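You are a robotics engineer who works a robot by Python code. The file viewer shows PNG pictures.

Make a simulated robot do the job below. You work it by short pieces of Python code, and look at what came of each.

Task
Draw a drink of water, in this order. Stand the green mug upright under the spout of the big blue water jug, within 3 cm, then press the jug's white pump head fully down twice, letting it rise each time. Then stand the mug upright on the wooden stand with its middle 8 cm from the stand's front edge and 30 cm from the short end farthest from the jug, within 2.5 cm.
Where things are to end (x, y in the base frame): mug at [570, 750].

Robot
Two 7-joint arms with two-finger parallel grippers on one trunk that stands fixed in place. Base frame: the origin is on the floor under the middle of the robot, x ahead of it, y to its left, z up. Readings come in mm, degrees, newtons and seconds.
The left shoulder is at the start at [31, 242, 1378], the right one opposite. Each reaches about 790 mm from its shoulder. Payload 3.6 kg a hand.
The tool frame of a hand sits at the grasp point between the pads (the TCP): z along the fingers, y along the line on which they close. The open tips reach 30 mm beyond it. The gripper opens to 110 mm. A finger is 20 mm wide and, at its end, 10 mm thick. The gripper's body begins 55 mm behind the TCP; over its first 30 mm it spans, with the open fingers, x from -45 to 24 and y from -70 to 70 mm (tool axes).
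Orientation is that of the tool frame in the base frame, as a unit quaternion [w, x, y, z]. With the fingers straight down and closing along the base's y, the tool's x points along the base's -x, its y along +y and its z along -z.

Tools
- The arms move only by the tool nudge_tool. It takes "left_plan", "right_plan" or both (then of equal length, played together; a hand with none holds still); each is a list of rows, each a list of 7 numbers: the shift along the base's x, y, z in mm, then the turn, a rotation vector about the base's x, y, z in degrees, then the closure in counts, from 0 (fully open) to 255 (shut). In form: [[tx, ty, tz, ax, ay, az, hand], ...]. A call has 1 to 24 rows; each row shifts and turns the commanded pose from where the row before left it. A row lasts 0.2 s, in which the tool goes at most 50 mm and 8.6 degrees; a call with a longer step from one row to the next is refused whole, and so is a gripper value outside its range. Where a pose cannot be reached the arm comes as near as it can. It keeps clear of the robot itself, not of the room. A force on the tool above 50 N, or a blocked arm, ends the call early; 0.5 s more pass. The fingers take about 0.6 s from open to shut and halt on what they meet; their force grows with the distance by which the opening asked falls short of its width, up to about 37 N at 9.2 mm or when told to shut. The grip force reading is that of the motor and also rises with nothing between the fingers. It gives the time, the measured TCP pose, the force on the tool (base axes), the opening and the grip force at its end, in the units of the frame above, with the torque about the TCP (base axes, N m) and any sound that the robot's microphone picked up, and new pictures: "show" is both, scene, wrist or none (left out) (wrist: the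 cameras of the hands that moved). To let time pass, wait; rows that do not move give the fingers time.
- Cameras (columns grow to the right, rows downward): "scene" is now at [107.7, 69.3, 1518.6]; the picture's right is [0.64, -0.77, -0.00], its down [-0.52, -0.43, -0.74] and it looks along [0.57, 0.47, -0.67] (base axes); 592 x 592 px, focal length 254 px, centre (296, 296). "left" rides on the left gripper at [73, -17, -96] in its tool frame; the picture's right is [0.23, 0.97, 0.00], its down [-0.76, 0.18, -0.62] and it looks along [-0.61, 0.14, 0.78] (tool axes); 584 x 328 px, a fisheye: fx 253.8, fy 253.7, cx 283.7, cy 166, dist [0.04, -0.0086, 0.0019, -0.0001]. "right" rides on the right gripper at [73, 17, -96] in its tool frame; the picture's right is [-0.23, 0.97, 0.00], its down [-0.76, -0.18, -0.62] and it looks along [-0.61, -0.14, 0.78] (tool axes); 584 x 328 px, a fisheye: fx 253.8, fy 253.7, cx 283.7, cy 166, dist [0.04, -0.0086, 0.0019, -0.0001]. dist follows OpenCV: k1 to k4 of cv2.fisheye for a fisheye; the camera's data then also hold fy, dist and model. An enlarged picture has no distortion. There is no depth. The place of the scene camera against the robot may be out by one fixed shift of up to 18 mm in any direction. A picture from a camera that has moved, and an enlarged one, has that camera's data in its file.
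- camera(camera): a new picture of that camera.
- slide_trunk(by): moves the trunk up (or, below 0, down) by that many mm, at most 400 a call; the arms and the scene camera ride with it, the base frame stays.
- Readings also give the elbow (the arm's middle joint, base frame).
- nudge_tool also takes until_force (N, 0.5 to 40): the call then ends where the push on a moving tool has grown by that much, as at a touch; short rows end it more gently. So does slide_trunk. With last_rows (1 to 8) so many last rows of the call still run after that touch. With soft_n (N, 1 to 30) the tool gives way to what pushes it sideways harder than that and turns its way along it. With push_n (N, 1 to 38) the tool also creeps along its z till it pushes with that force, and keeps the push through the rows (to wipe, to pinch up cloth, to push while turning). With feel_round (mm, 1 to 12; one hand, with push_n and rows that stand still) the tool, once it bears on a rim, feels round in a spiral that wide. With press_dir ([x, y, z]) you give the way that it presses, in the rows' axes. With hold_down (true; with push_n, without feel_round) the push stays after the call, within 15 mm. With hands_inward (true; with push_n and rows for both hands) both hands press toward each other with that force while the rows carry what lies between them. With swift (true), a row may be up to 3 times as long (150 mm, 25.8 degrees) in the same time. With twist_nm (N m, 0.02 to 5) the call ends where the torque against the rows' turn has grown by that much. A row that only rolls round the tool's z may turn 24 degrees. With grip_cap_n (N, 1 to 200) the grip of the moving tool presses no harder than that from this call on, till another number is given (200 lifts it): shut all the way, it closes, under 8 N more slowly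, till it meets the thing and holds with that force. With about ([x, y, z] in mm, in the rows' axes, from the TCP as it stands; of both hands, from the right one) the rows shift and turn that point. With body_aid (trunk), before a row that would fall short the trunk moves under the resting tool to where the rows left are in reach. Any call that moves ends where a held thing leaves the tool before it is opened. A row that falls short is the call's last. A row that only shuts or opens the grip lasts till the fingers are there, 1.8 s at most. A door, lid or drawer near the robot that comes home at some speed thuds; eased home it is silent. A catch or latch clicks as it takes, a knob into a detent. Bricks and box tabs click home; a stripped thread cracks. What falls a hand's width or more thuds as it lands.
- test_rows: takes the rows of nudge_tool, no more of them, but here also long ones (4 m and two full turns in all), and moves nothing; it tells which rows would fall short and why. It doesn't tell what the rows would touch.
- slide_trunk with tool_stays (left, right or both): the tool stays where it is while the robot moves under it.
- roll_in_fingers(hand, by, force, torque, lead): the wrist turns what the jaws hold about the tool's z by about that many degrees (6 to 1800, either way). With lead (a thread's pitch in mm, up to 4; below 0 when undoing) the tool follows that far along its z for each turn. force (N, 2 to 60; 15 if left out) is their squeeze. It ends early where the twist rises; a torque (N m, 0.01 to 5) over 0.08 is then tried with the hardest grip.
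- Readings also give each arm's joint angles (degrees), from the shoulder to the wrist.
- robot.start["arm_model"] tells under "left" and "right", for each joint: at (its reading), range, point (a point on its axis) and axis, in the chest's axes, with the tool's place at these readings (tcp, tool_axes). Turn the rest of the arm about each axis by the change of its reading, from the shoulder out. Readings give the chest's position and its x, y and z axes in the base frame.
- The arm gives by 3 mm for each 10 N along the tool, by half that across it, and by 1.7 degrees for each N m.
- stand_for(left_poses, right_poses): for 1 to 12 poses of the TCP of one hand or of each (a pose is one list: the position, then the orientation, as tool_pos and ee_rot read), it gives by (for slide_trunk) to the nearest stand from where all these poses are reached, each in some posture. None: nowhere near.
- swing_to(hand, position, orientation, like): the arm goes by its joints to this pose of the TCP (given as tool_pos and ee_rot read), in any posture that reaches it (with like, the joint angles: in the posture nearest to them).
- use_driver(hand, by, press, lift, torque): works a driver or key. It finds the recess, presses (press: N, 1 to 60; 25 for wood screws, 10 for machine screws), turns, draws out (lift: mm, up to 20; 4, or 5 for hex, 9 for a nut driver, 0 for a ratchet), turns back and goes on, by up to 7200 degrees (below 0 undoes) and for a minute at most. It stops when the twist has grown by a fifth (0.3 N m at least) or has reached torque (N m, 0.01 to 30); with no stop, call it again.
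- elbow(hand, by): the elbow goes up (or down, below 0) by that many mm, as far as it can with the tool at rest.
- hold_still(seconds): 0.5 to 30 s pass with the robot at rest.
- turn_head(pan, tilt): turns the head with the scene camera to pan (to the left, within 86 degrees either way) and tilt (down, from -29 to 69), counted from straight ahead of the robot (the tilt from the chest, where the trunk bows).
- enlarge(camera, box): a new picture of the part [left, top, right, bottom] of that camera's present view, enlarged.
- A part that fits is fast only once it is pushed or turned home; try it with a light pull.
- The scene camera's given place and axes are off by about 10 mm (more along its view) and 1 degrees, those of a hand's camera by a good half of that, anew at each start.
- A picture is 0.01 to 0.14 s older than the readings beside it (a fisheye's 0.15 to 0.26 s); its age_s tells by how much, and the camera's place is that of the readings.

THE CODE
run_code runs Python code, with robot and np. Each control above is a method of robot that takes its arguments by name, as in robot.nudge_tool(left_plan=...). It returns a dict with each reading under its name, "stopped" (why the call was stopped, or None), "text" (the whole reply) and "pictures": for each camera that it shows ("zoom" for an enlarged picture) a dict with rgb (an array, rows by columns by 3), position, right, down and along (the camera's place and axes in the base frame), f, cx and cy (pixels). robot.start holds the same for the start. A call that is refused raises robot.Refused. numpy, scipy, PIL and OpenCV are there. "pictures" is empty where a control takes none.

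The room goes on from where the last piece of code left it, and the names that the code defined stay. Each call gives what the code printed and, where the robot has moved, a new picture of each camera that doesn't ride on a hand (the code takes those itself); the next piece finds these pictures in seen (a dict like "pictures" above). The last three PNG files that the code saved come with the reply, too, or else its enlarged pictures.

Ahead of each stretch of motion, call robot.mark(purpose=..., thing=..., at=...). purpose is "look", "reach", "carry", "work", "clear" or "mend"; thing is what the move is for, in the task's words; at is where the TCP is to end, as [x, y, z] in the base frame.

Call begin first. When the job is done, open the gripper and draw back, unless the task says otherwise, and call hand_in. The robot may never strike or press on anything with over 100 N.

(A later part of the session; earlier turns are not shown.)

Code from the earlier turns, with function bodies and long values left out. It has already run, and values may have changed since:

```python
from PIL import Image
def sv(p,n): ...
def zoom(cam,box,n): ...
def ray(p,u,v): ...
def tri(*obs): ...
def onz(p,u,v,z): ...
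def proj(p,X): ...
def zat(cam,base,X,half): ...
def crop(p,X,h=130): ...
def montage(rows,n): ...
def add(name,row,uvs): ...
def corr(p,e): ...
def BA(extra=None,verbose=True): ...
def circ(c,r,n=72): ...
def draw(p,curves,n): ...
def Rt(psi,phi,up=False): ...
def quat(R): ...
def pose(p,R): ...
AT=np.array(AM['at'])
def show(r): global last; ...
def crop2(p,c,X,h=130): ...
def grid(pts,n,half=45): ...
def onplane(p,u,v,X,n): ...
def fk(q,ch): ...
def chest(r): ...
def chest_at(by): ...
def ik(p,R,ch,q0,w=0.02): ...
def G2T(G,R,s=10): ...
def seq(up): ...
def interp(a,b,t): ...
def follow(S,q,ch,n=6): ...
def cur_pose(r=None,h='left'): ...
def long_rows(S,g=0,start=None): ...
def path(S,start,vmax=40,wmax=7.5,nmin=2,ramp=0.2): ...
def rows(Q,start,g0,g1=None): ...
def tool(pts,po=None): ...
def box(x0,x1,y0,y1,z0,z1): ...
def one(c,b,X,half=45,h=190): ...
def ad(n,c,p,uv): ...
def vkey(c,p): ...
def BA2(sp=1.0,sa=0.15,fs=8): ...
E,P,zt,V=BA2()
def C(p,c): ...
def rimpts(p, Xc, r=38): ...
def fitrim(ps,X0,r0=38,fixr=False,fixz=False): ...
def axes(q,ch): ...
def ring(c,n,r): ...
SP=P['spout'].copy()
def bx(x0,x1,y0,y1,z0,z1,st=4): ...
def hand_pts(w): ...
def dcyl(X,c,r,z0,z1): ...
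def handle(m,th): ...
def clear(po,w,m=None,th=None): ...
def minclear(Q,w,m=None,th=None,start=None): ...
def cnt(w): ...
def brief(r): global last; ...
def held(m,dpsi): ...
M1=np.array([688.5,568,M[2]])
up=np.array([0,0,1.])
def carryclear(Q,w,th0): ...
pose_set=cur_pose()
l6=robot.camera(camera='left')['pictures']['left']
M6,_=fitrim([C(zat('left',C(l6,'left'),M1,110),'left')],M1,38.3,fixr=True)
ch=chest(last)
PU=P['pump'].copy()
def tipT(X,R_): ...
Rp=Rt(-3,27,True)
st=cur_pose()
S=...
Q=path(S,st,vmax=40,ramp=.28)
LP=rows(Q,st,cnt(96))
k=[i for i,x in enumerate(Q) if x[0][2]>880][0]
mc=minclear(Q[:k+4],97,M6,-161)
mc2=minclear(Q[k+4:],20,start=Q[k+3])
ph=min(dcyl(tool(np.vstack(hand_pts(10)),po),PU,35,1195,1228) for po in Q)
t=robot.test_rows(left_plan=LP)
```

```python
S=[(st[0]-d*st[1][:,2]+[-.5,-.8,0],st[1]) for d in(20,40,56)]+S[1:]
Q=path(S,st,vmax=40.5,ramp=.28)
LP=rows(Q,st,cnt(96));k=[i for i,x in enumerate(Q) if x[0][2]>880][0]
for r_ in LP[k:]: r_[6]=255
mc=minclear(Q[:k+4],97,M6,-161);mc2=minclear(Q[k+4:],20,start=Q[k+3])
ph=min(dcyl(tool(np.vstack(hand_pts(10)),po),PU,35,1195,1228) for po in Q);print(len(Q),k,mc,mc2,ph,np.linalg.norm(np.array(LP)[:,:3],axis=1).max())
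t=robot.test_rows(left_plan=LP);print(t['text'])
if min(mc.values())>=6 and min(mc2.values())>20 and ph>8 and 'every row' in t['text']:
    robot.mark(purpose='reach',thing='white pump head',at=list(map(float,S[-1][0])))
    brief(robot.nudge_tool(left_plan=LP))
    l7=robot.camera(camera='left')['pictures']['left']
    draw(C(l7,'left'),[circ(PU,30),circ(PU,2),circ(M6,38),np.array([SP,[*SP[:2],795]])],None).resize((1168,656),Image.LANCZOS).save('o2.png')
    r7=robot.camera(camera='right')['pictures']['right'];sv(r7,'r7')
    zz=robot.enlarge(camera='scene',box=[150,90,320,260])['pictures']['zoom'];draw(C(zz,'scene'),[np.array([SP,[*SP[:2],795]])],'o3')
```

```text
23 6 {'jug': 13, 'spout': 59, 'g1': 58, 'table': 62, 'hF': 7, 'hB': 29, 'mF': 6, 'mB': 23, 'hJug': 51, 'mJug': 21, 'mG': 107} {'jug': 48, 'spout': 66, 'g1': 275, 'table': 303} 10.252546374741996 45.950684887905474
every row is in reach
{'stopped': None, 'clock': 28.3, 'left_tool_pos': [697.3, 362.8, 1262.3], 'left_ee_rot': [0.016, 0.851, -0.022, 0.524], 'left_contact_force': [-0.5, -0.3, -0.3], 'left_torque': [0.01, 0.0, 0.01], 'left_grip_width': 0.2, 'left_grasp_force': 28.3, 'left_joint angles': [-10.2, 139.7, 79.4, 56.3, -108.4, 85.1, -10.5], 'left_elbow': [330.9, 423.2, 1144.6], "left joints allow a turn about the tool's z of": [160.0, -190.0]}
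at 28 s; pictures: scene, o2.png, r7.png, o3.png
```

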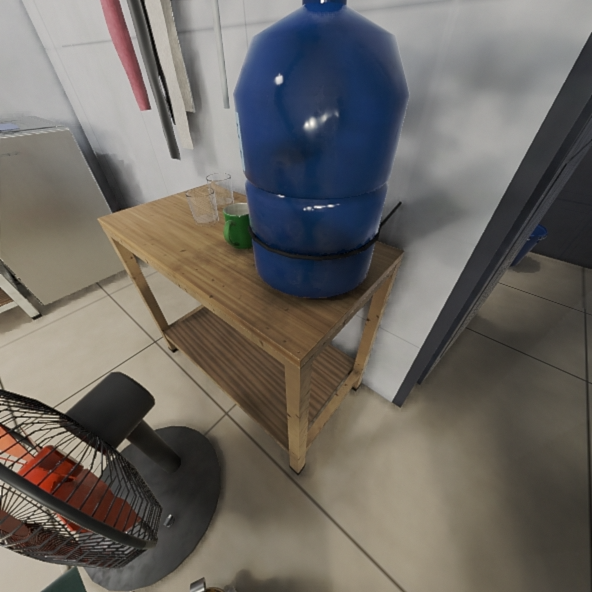

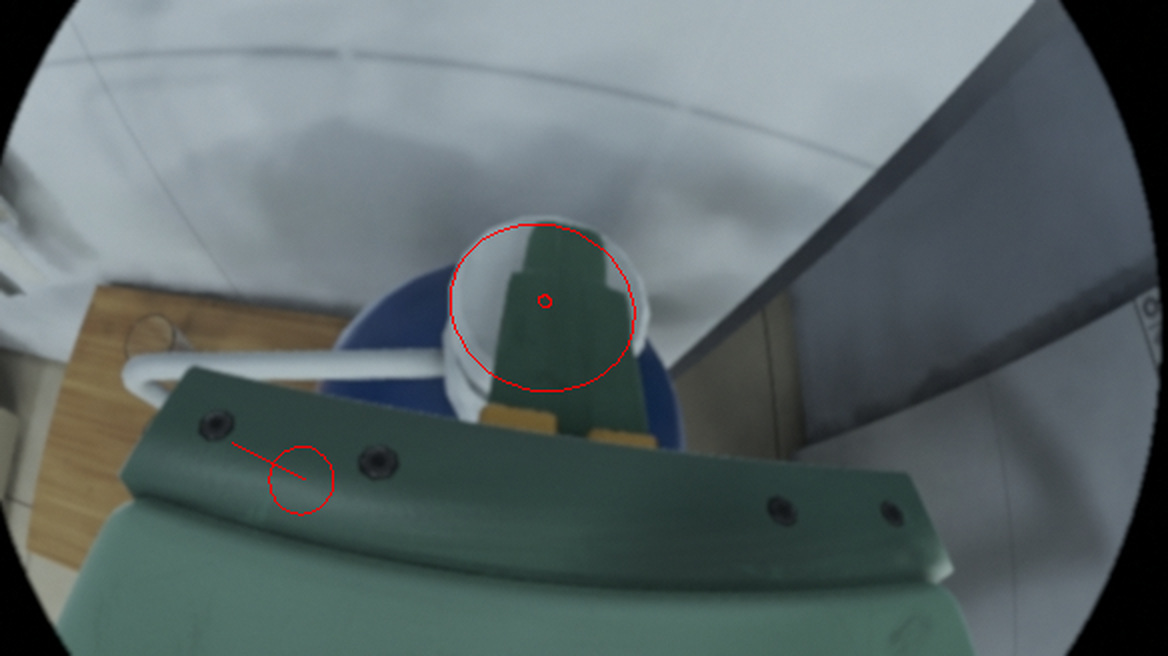

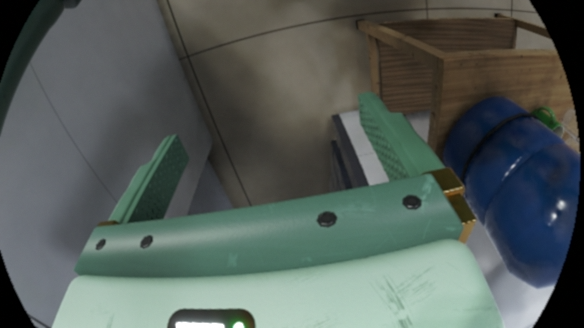

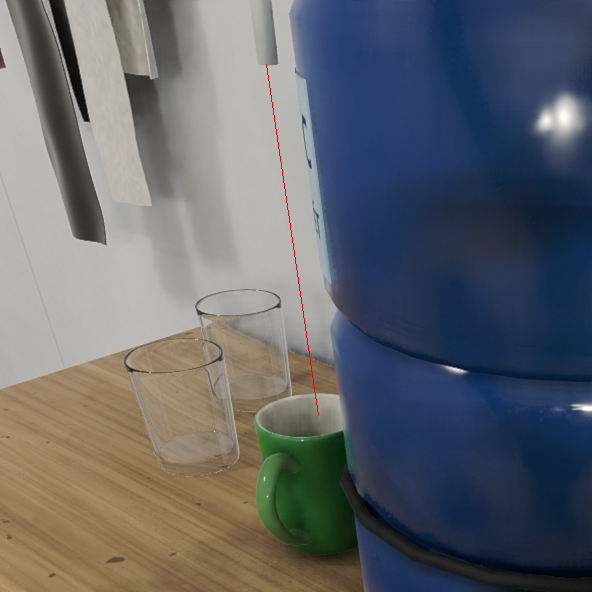

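```python
robot.mark(purpose='look',thing='white pump head',at=list(map(float,cur_pose()[0])))
brief(robot.turn_head(pan=42,tilt=12));s8=last['pictures']['scene'];print(s8['along'])
def pz(): return crop2(zat('scene',C(s8,'scene'),PU+[0,0,-25],50),'scene',PU+[0,0,-20],200)
pics=[pz()];hover=cur_pose()
robot.mark(purpose='work',thing='white pump head',at=list(map(float,hover[0]+[0,0,-30])))
log=[]
def step(dzs,**k):
    global last
    last=robot.nudge_tool(left_plan=[[0,0,float(d),0,0,0,255] for d in dzs],**k)
    print(sum(dzs),last['left_tool_pos'],last['left_contact_force'],last['stopped'],[l for l in last['text'].split('\n') if 'sound' in l or 'hear' in l])
step([-3,-5,-5,-5,-4,-3],until_force=40)
pics.append(pz());_=montage([pics],'o1')
```

```text
{'stopped': None, 'clock': 29.6, 'left_tool_pos': [697.3, 362.7, 1262.2], 'left_ee_rot': [0.016, 0.851, -0.022, 0.524], 'left_contact_force': [0.4, 0.6, -0.6], 'left_torque': [0.0, -0.02, -0.05], 'left_grip_width': 0.2, 'left_grasp_force': 28.8, 'left_joint angles': [-10.2, 139.7, 79.4, 56.4, -108.4, 85.0, -10.5], 'left_elbow': [328.0, 422.7, 1144.2]}
[ 0.727  0.654 -0.21 ]
-25 [696.6, 362.1, 1240.8] [2.3, 1.1, 10.0] None []
at 31 s; pictures: scene, o1.png
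```

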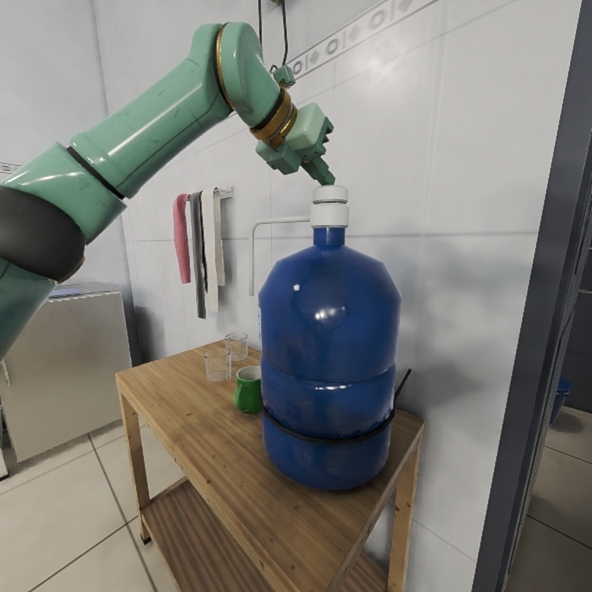

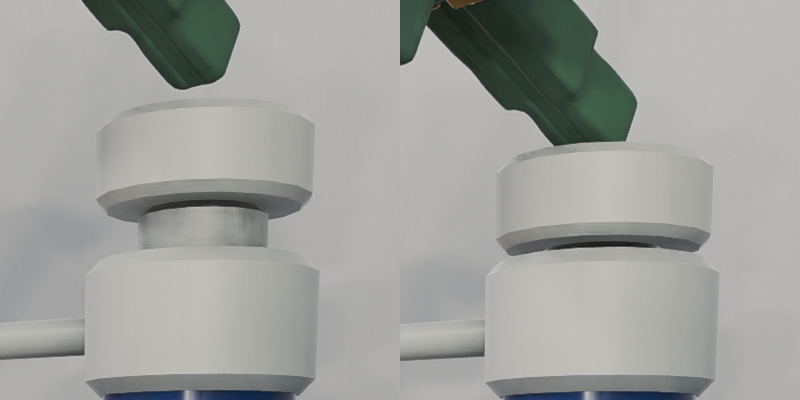

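```python
step([-2,-2,-2,-1.5])
pics.append(pz());_=montage([pics],'o1')
zz=robot.enlarge(camera='scene',box=[180,275,320,415])['pictures']['zoom'];sv(zz,'o3')
```

```text
-7.5 [696.2, 363.5, 1237.5] [7.4, 1.7, 19.0] None []
at 34 s; pictures: scene, o1.png, o3.png
```

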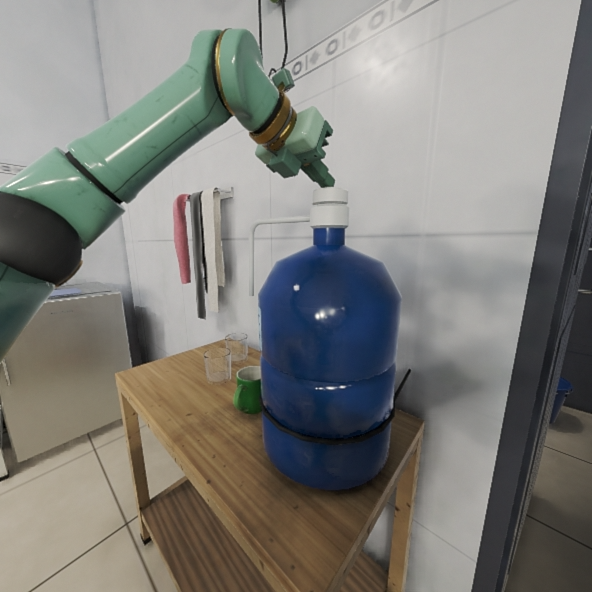

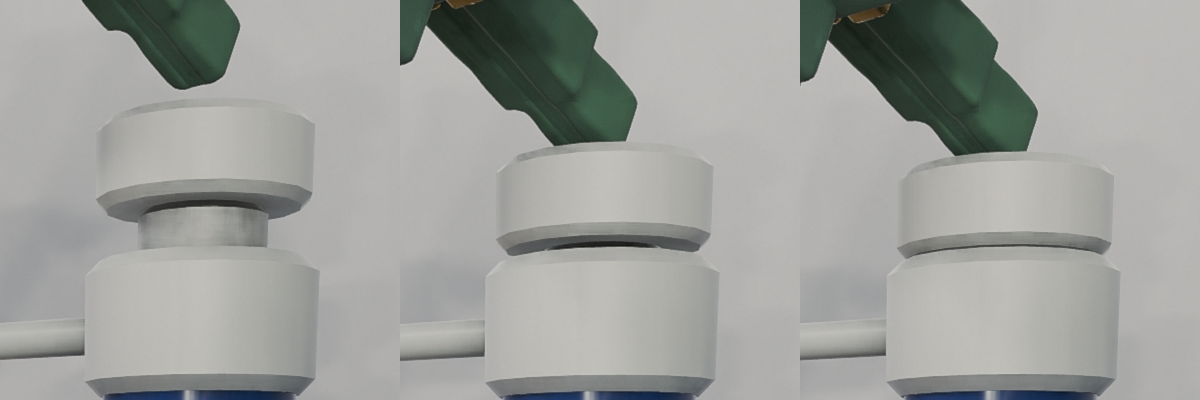

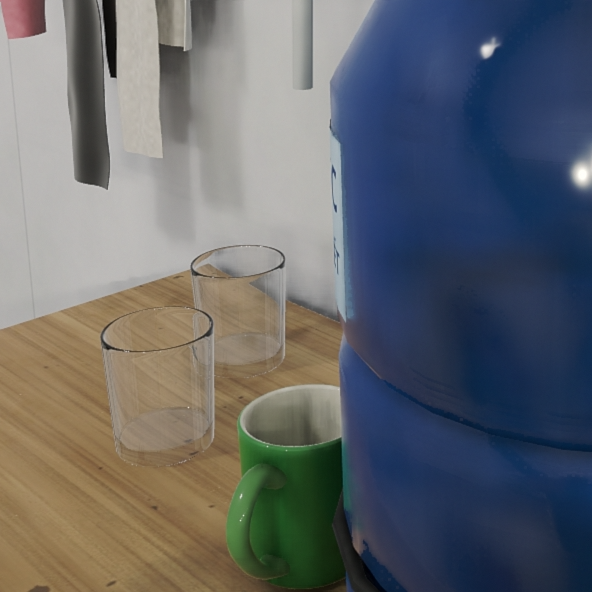

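```python
robot.mark(purpose='work',thing='white pump head',at=list(map(float,hover[0]+[0,0,-2.5])))
step([5,9,10,6])
pics.append(pz());_=montage([[pics[0],pics[-1]]],'o1')
```

```text
30 [696.9, 363.0, 1258.8] [-0.9, 1.6, -0.3] None []
at 35 s; pictures: scene, o1.png
```

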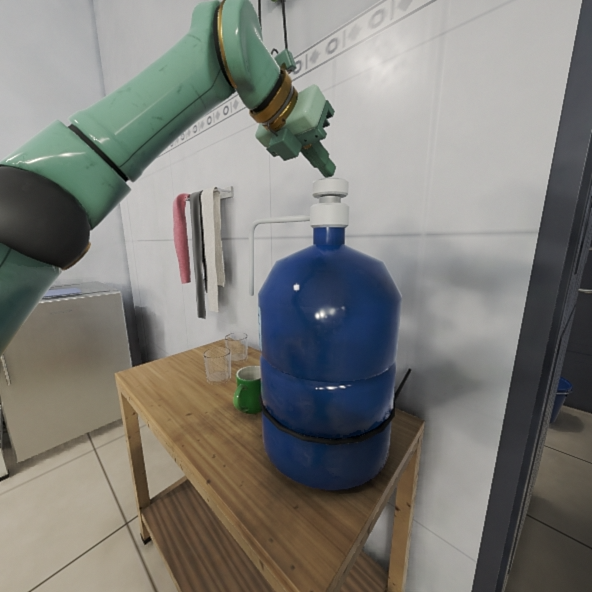

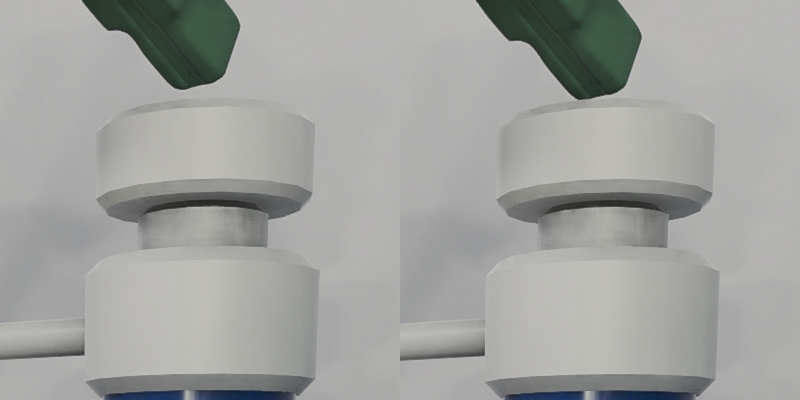

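```python
robot.mark(purpose='work',thing='white pump head',at=[696.2,363.5,1237.5])
step([-4,-7,-7,-6,-4,-2.5,0])
pics.append(pz());_=montage([[pics[2],pics[-1]]],'o1')
zz=robot.enlarge(camera='scene',box=[180,275,320,415])['pictures']['zoom'];sv(zz,'o3')
```

```text
-30.5 [695.3, 362.1, 1238.8] [3.9, 2.1, 18.6] None []
at 37 s; pictures: scene, o1.png, o3.png
```

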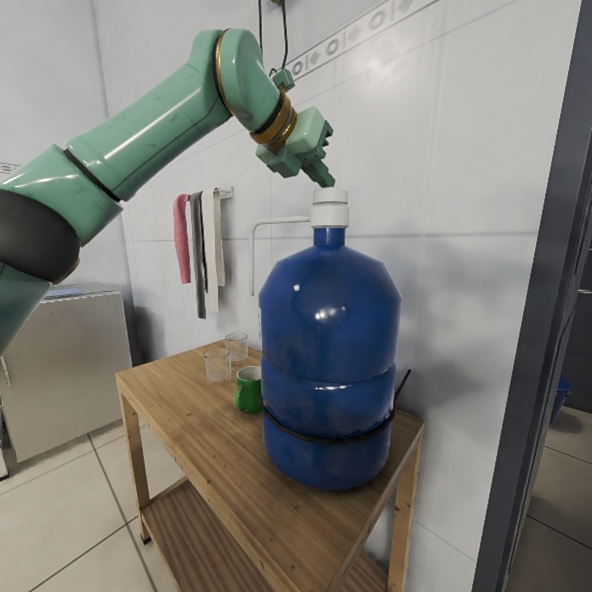

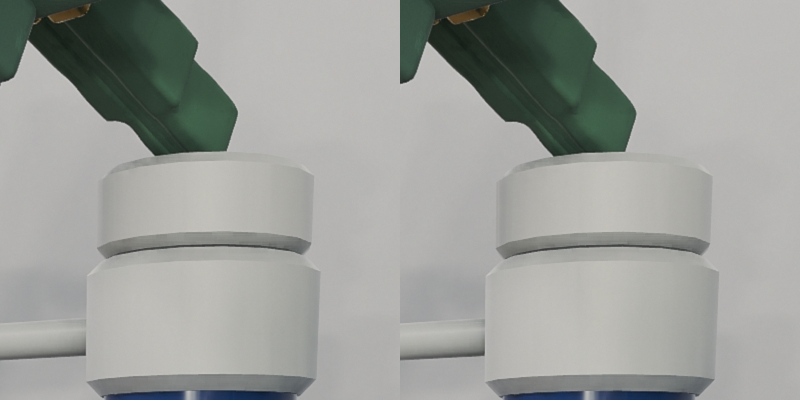

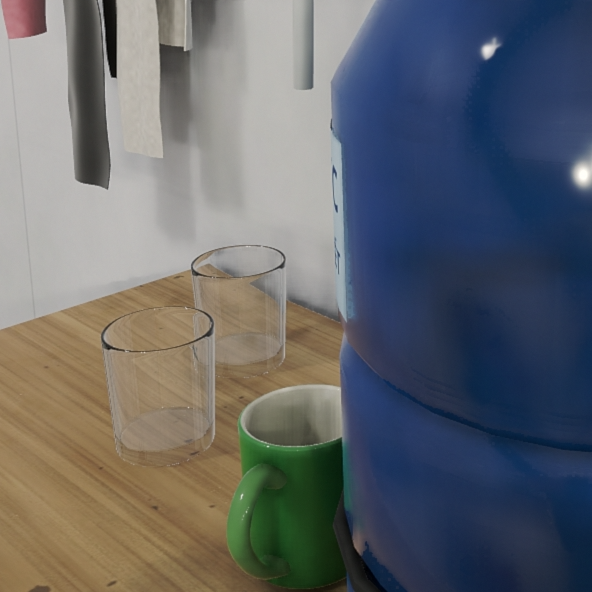

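```python
R1=Rt(-28,45,True);G1=M6-[0,0,18]
print(clear((G2T(G1,R1),R1),79,M6,-161),clear((G2T(G1,R1),R1),96,M6,-161))
st=(hover[0]+[0,0,0],hover[1])
S=[(np.array([610,410,1252.]),Rt(-6,28,True)),(np.array([555,520,1100.]),Rt(-14,34,True)),(np.array([585,590,890.]),Rt(-24,42,True)),(G2T(G1,R1,70),R1)]
Q=path(S,st,vmax=41,ramp=.22)
LP=rows(Q,st,255);k=[i for i,x in enumerate(Q) if x[0][2]<1120][0]
for r_ in LP[k:]: r_[6]=cnt(96)
mc=minclear(Q[k:],97,M6,-161,start=Q[k-1]);mc2=minclear(Q[:k],10,start=st)
ph=min(dcyl(tool(np.vstack(hand_pts(10)),po),PU,35,1195,1228) for po in Q);print(len(Q),k,mc,mc2,ph,np.linalg.norm(np.array(LP)[:,:3],axis=1).max())
t=robot.test_rows(left_plan=[[0,0,33,0,0,0,255]]+LP);print(t['text'])
if min(mc.values())>=8 and min(mc2.values())>20 and ph>8 and 'every row' in t['text']:
    robot.mark(purpose='clear',thing='white pump head',at=list(map(float,hover[0])))
    step([6,10,10,7])
    robot.mark(purpose='reach',thing='green mug',at=list(map(float,G2T(G1,R1))))
    brief(robot.nudge_tool(left_plan=LP))
    pics.append(pz());_=montage([[pics[0],pics[-1]]],'o1')
    l8=robot.camera(camera='left')['pictures']['left']
    zl8=zat('left',C(l8,'left'),M6,100);M8,_=fitrim([C(zl8,'left')],M6,38.3,fixr=True);sv(zl8,'o3')
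    draw(C(l8,'left'),[circ(M8,38.1),handle(M8,-161)],None).resize((1168,656),Image.LANCZOS).save('o2.png')
```

```text
{'jug': 15, 'spout': 60, 'g1': 63, 'table': 58, 'hF': 5, 'hB': 24, 'mF': 0, 'mB': 19, 'hJug': 51, 'mJug': 21, 'mG': 107} {'jug': 10, 'spout': 60, 'g1': 63, 'table': 58, 'hF': 9, 'hB': 24, 'mF': 8, 'mB': 19, 'hJug': 51, 'mJug': 21, 'mG': 107}
19 8 {'jug': 34, 'spout': 61, 'g1': 72, 'table': 101, 'hF': 13, 'hB': 83, 'mF': 19, 'mB': 79, 'hJug': 51, 'mJug': 21, 'mG': 107} {'jug': 49, 'spout': 66, 'g1': 406, 'table': 428} 11.11792175503183 47.30662470866542
every row is in reach
33 [696.6, 361.9, 1262.9] [-0.3, -0.3, 0.7] None []
{'stopped': None, 'clock': 42.3, 'left_tool_pos': [643.0, 587.4, 826.2], 'left_ee_rot': [0.09, 0.897, -0.221, 0.371], 'left_contact_force': [0.4, 0.5, 0.5], 'left_torque': [0.04, -0.02, -0.01], 'left_grip_width': 95.6, 'left_grasp_force': 0.2, 'left_joint angles': [-30.2, 101.7, 50.2, 64.9, -64.2, 66.8, -73.7], 'left_elbow': [255.0, 544.2, 971.8], "left joints allow a turn about the tool's z of": [100.0, -250.0]}
[689.703 564.964 795.74 ] 38.2999886003282 [45] 0.12377934250260836
at 42 s; pictures: scene, o1.png, o3.png, o2.png
```

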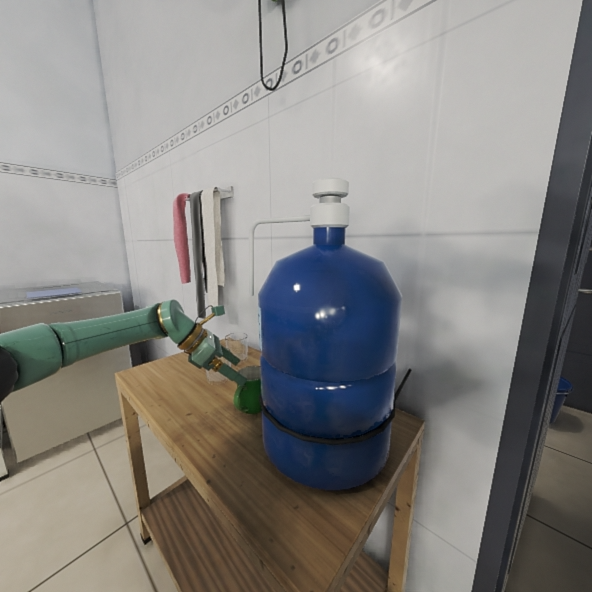

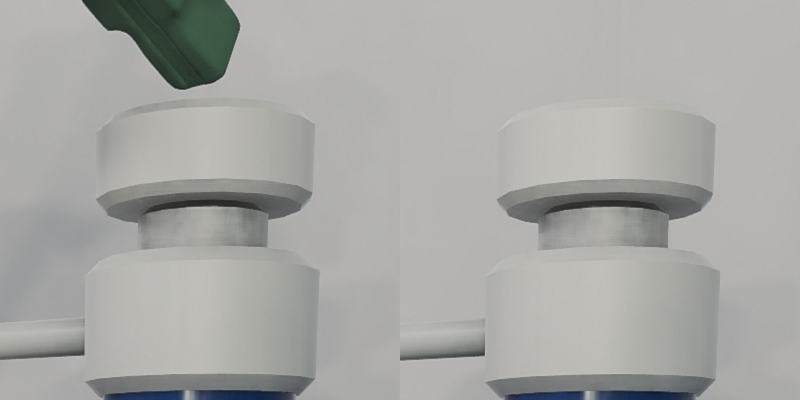

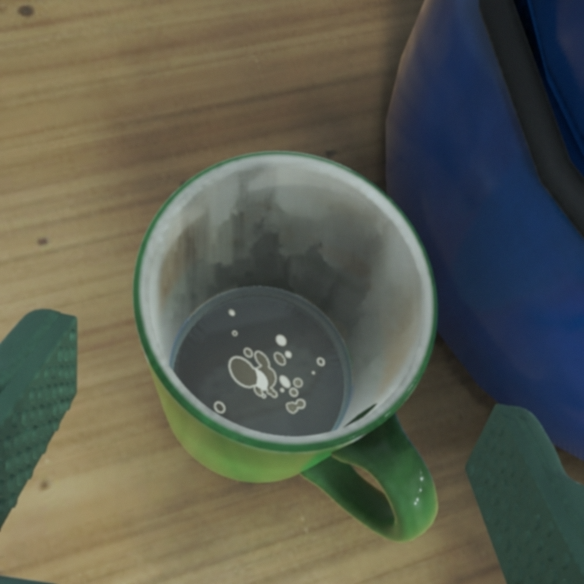

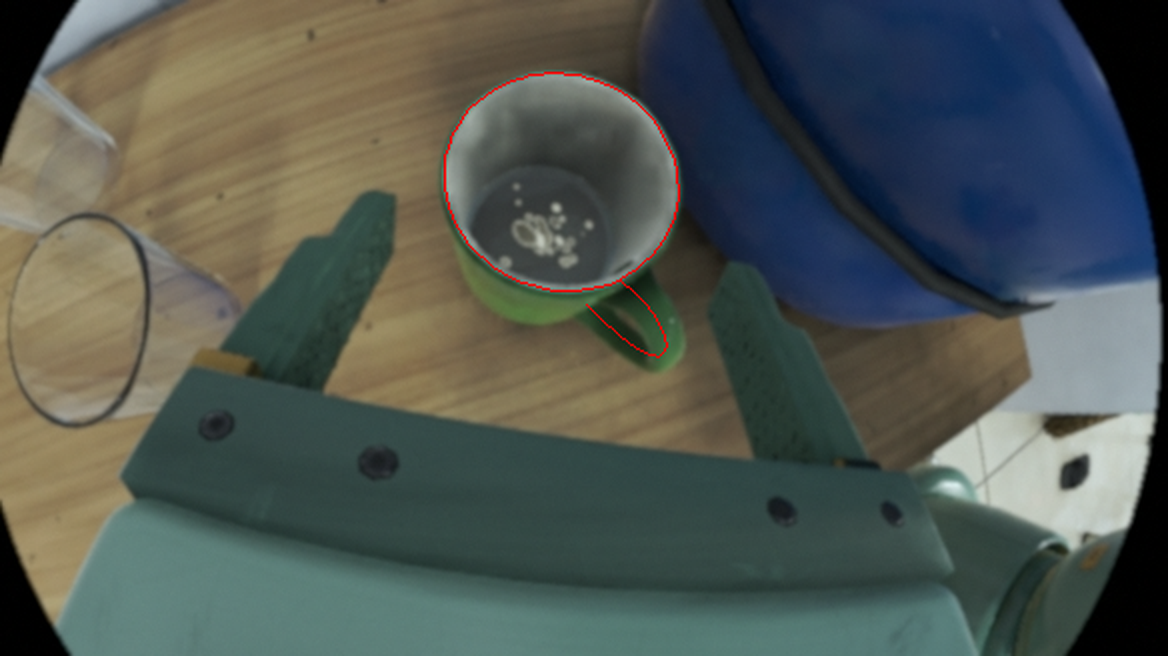

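```python
G1=M8-[0,0,17.5];st=cur_pose();Q=path([(G2T(G1,R1),R1)],st,vmax=17,ramp=.35)
mc=minclear(Q,96,M8,-161);print(mc)
assert min(mc.values())>=5
robot.mark(purpose='reach',thing='green mug',at=list(map(float,G2T(G1,R1))))
brief(robot.nudge_tool(left_plan=rows(Q,st,cnt(96))))
assert not last['stopped'] and np.linalg.norm(last['left_contact_force'])<3
brief(robot.nudge_tool(left_plan=[[0,0,0,0,0,0,255]]))
l9=robot.camera(camera='left')['pictures']['left'];M9,_=fitrim([C(zat('left',C(l9,'left'),M8,110),'left')],M8,38.3,fixr=True)
assert 76<last['left_grip_width']<80 and np.linalg.norm(M9-M8)<5
pg,Rg=cur_pose();M9[2]=795.5;mt=Rg.T@(M9-pg)
M2=np.array([570.5,749.5,795.5]);st=cur_pose()
Q=path([held(M9+[-2,4,14],0),held([615,640,795.5+24],17),held([577,725,795.5+17],33),held(M2+5*up,36)],st,vmax=18,wmax=5,ramp=.28)
mc=carryclear(Q,80,-161);print(len(Q),mc)
LP=rows(Q,st,255);t=robot.test_rows(left_plan=LP);print(t['text'])
if min(mc.values())>=13 and 'every row' in t['text']:
    robot.mark(purpose='carry',thing='green mug',at=list(map(float,held(M2,36)[0])))
    brief(robot.nudge_tool(left_plan=LP))
    l10=robot.camera(camera='left')['pictures']['left'];p_,R_=cur_pose();Mn=p_+R_@mt;print(Mn)
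    draw(C(l10,'left'),[circ(Mn,38.1),np.linspace(P['T_fr'],P['T_fl'],40),np.linspace(P['T_bl'],P['T_fl'],40),circ(P['g1'],39.7),circ(P['g2'],39.7)],None).resize((1168,656),Image.LANCZOS).save('o2.png')
    fitrim([C(zat('left',C(l10,'left'),Mn,110),'left')],Mn,38.3,fixr=True)
```

```text
{'jug': 9, 'spout': 59, 'g1': 62, 'table': 59, 'hF': 9, 'hB': 24, 'mF': 7, 'mB': 20, 'hJug': 51, 'mJug': 21, 'mG': 107}
{'stopped': None, 'clock': 44.0, 'left_tool_pos': [684.7, 569.0, 786.2], 'left_ee_rot': [0.094, 0.896, -0.227, 0.37], 'left_contact_force': [-1.0, -0.6, 0.5], 'left_torque': [0.0, -0.03, 0.03], 'left_grip_width': 95.6, 'left_grasp_force': 0.0, 'left_joint angles': [-43.1, 110.3, 51.8, 57.6, -50.3, 59.3, -78.2], 'left_elbow': [302.9, 526.6, 969.7], "left joints allow a turn about the tool's z of": [90.0, -300.0]}
{'stopped': None, 'clock': 45.1, 'left_tool_pos': [684.4, 568.8, 786.4], 'left_ee_rot': [0.093, 0.896, -0.226, 0.37], 'left_contact_force': [1.6, -0.4, 0.6], 'left_mean force': [0.59, -0.41, 0.07], 'left_torque': [-0.03, -0.05, 0.01], 'left_grip_width': 78.5, 'left_grasp_force': 36.9, 'left_joint angles': [-42.9, 110.2, 51.7, 57.9, -50.3, 59.2, -78.1], 'left_elbow': [298.9, 527.0, 970.7], "left joints allow a turn about the tool's z of": [90.0, -300.0]}
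[689.014 564.562 792.3  ] 38.299914464552415 [45] 0.6507492560402497
19 {'jug': 13, 'spout': 50, 'g1': 41, 'table': 62, 'hJug': 51, 'mJug': 21, 'mG': 46}
every row is in reach
{'stopped': None, 'clock': 49.4, 'left_tool_pos': [564.9, 749.9, 791.2], 'left_ee_rot': [-0.029, 0.922, 0.062, 0.382], 'left_contact_force': [-0.4, 0.3, -4.0], 'left_torque': [0.05, 0.04, -0.01], 'left_grip_width': 78.5, 'left_grasp_force': 36.9, 'left_joint angles': [-19.0, 89.6, 42.4, 58.4, -81.0, 55.6, -48.4], 'left_elbow': [202.3, 553.8, 936.7], "left joints allow a turn about the tool's z of": [120.0, -220.0]}
[571.106 749.145 800.309]
[569.004 749.688 800.02 ] 38.299939136849545 [43] 0.2504084148380059
at 49 s; pictures: scene, o2.png
```

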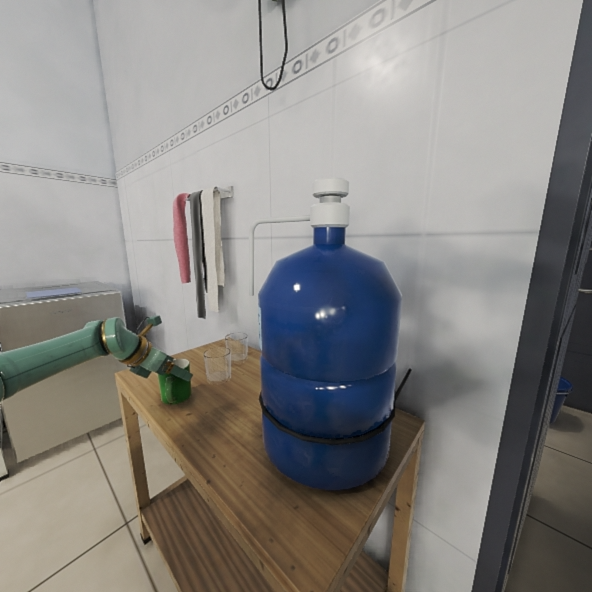

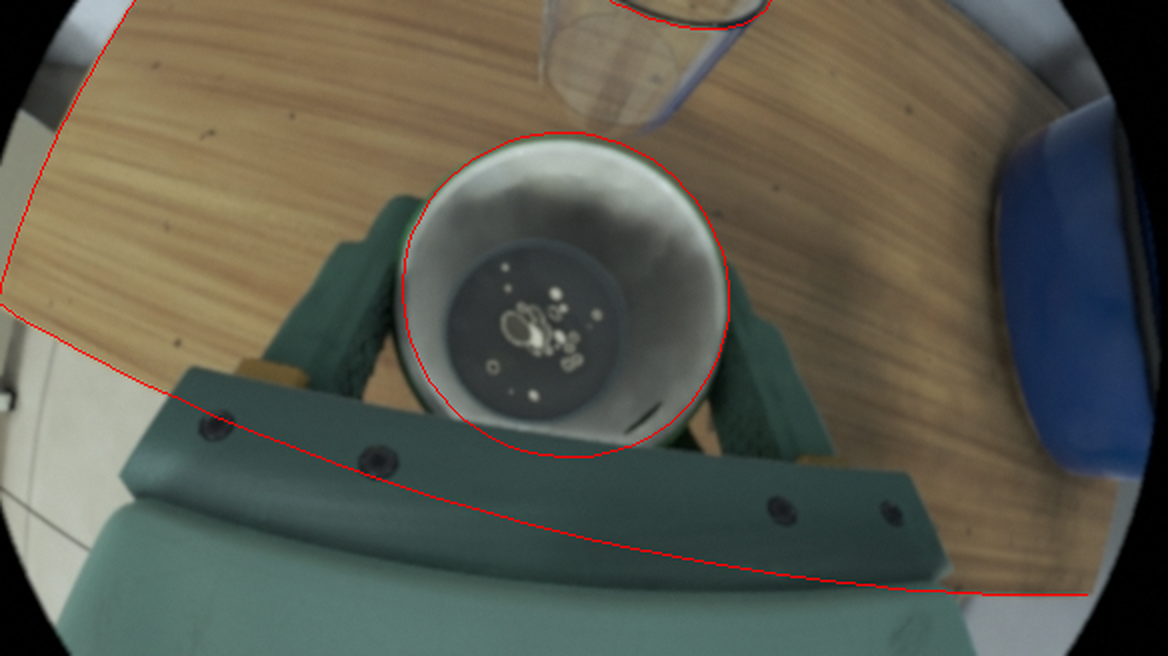

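```python
brief(robot.nudge_tool(left_plan=[[0,0,d,0,0,0,255] for d in(-2.4,-2,-1.2,0,0)]))
fz=last.get('left_mean force',last['left_contact_force'])[2]
if fz>-2 or last['left_tool_pos'][2]<=pg[2]+0.2:
    st=cur_pose();z_=st[1][:,2]
    S=[(st[0]-d*z_,st[1]) for d in(30,60,130)]
    Q=path(S,st,vmax=30,ramp=.35);mc=minclear(Q,104,st[0]+st[1]@mt,-125);print(mc)
    LP=rows(Q,st,0);t=robot.test_rows(left_plan=LP);print(t['text'])
    robot.mark(purpose='clear',thing='green mug',at=list(map(float,S[-1][0])))
    brief(robot.nudge_tool(left_plan=[[0,0,0,0,0,0,0]]+LP))
    l11=robot.camera(camera='left')['pictures']['left']
    zl11=zat('left',C(l11,'left'),M2,80);Mf,_=fitrim([C(zl11,'left')],M2,38.3,fixr=True)
    print('from front edge',Mf[0]-P['T_fl'][0],'from far end',P['T_fl'][1]-Mf[1])
    draw(C(l11,'left'),[circ([570,750,795.5],38.1),np.linspace(P['T_fr'],P['T_fl'],40),np.linspace(P['T_bl'],P['T_fl'],40)],None).resize((1168,656),Image.LANCZOS).save('o2.png')
    zz=robot.enlarge(camera='scene',box=[100,160,440,500])['pictures']['zoom'];draw(C(zz,'scene'),[circ(P['g1'],39.7),circ(P['g2'],39.7),circ(PU,30),circ([570,750,795.5],39.7)],'o3')
```

```text
{'stopped': None, 'clock': 50.4, 'left_tool_pos': [565.4, 750.0, 785.6], 'left_ee_rot': [-0.028, 0.921, 0.06, 0.384], 'left_contact_force': [1.1, 1.7, -0.1], 'left_mean force': [0.55, 0.75, -0.48], 'left_torque': [0.05, 0.0, -0.02], 'left_grip_width': 78.5, 'left_grasp_force': 37.2, 'left_joint angles': [-19.7, 89.9, 41.5, 58.0, -78.8, 54.3, -49.0], 'left_elbow': [203.0, 557.4, 936.2], "left joints allow a turn about the tool's z of": [120.0, -220.0]}
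{'jug': 203, 'spout': 228, 'g1': 74, 'table': 61, 'hF': 12, 'hB': 27, 'mF': 11, 'mB': 22, 'hJug': 229, 'mJug': 230, 'mG': 49}
every row is in reach
{'stopped': None, 'clock': 52.7, 'left_tool_pos': [471.2, 735.9, 875.8], 'left_ee_rot': [-0.026, 0.922, 0.061, 0.381], 'left_contact_force': [0.2, -0.3, 0.5], 'left_torque': [-0.01, 0.01, -0.02], 'left_grip_width': 110.2, 'left_grasp_force': 0.0, 'left_joint angles': [-21.6, 74.2, 79.1, 75.5, -117.3, 89.3, -50.6], 'left_elbow': [134.2, 548.1, 895.9], "left joints allow a turn about the tool's z of": [120.0, -230.0]}
[568.327 751.398 794.708] 38.29998277475427 [45] 0.07850705846875172
from front edge 77.10826115521729 from far end 296.80987613761613
at 53 s; pictures: scene, o2.png, o3.png
```

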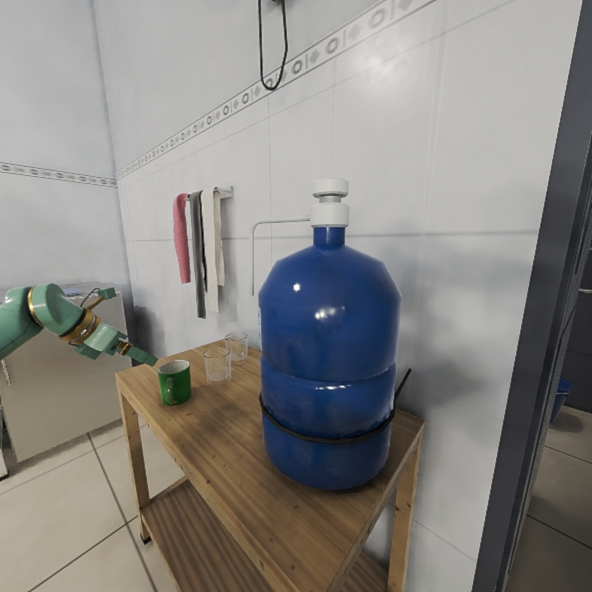

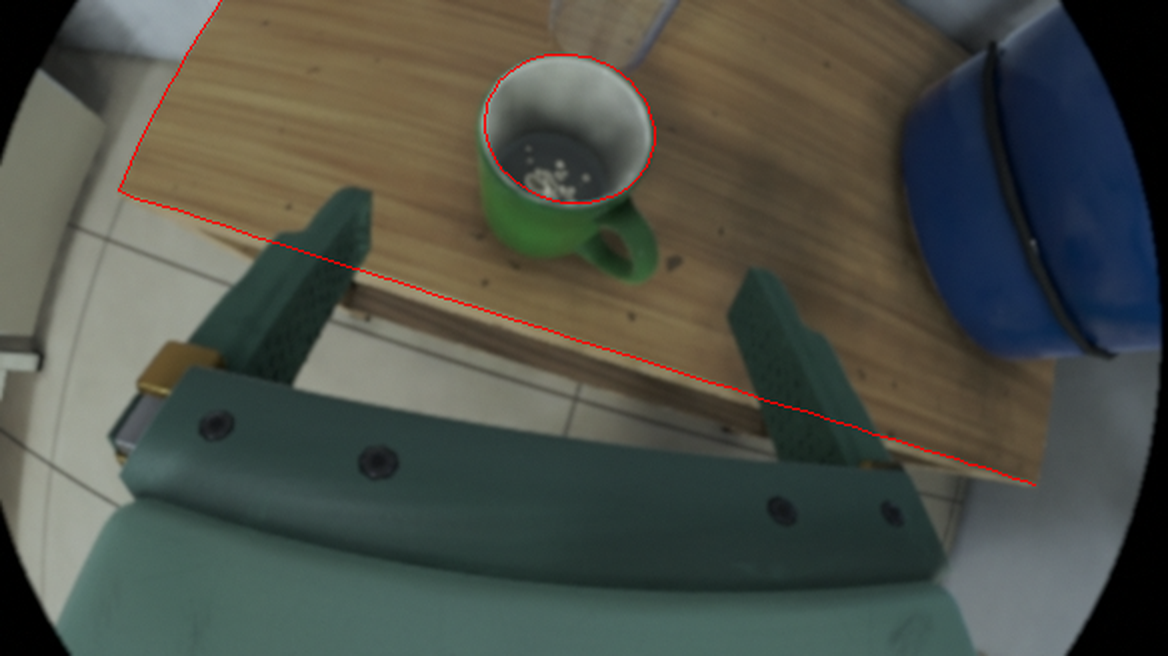

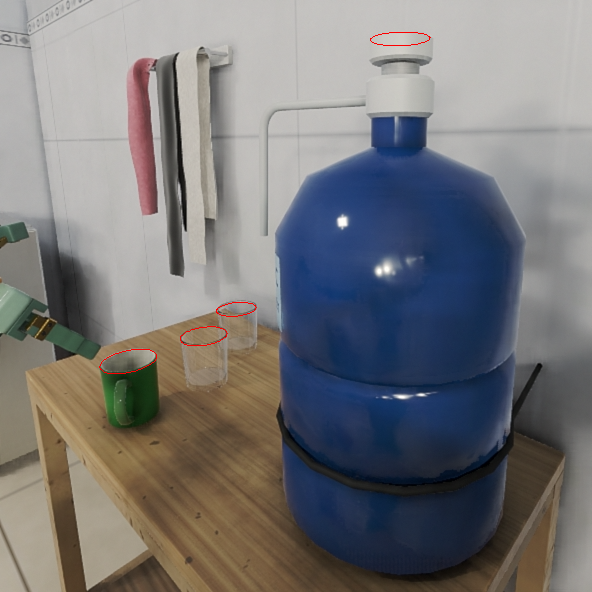

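Request:
hand_in()

```text
Handed in.
```

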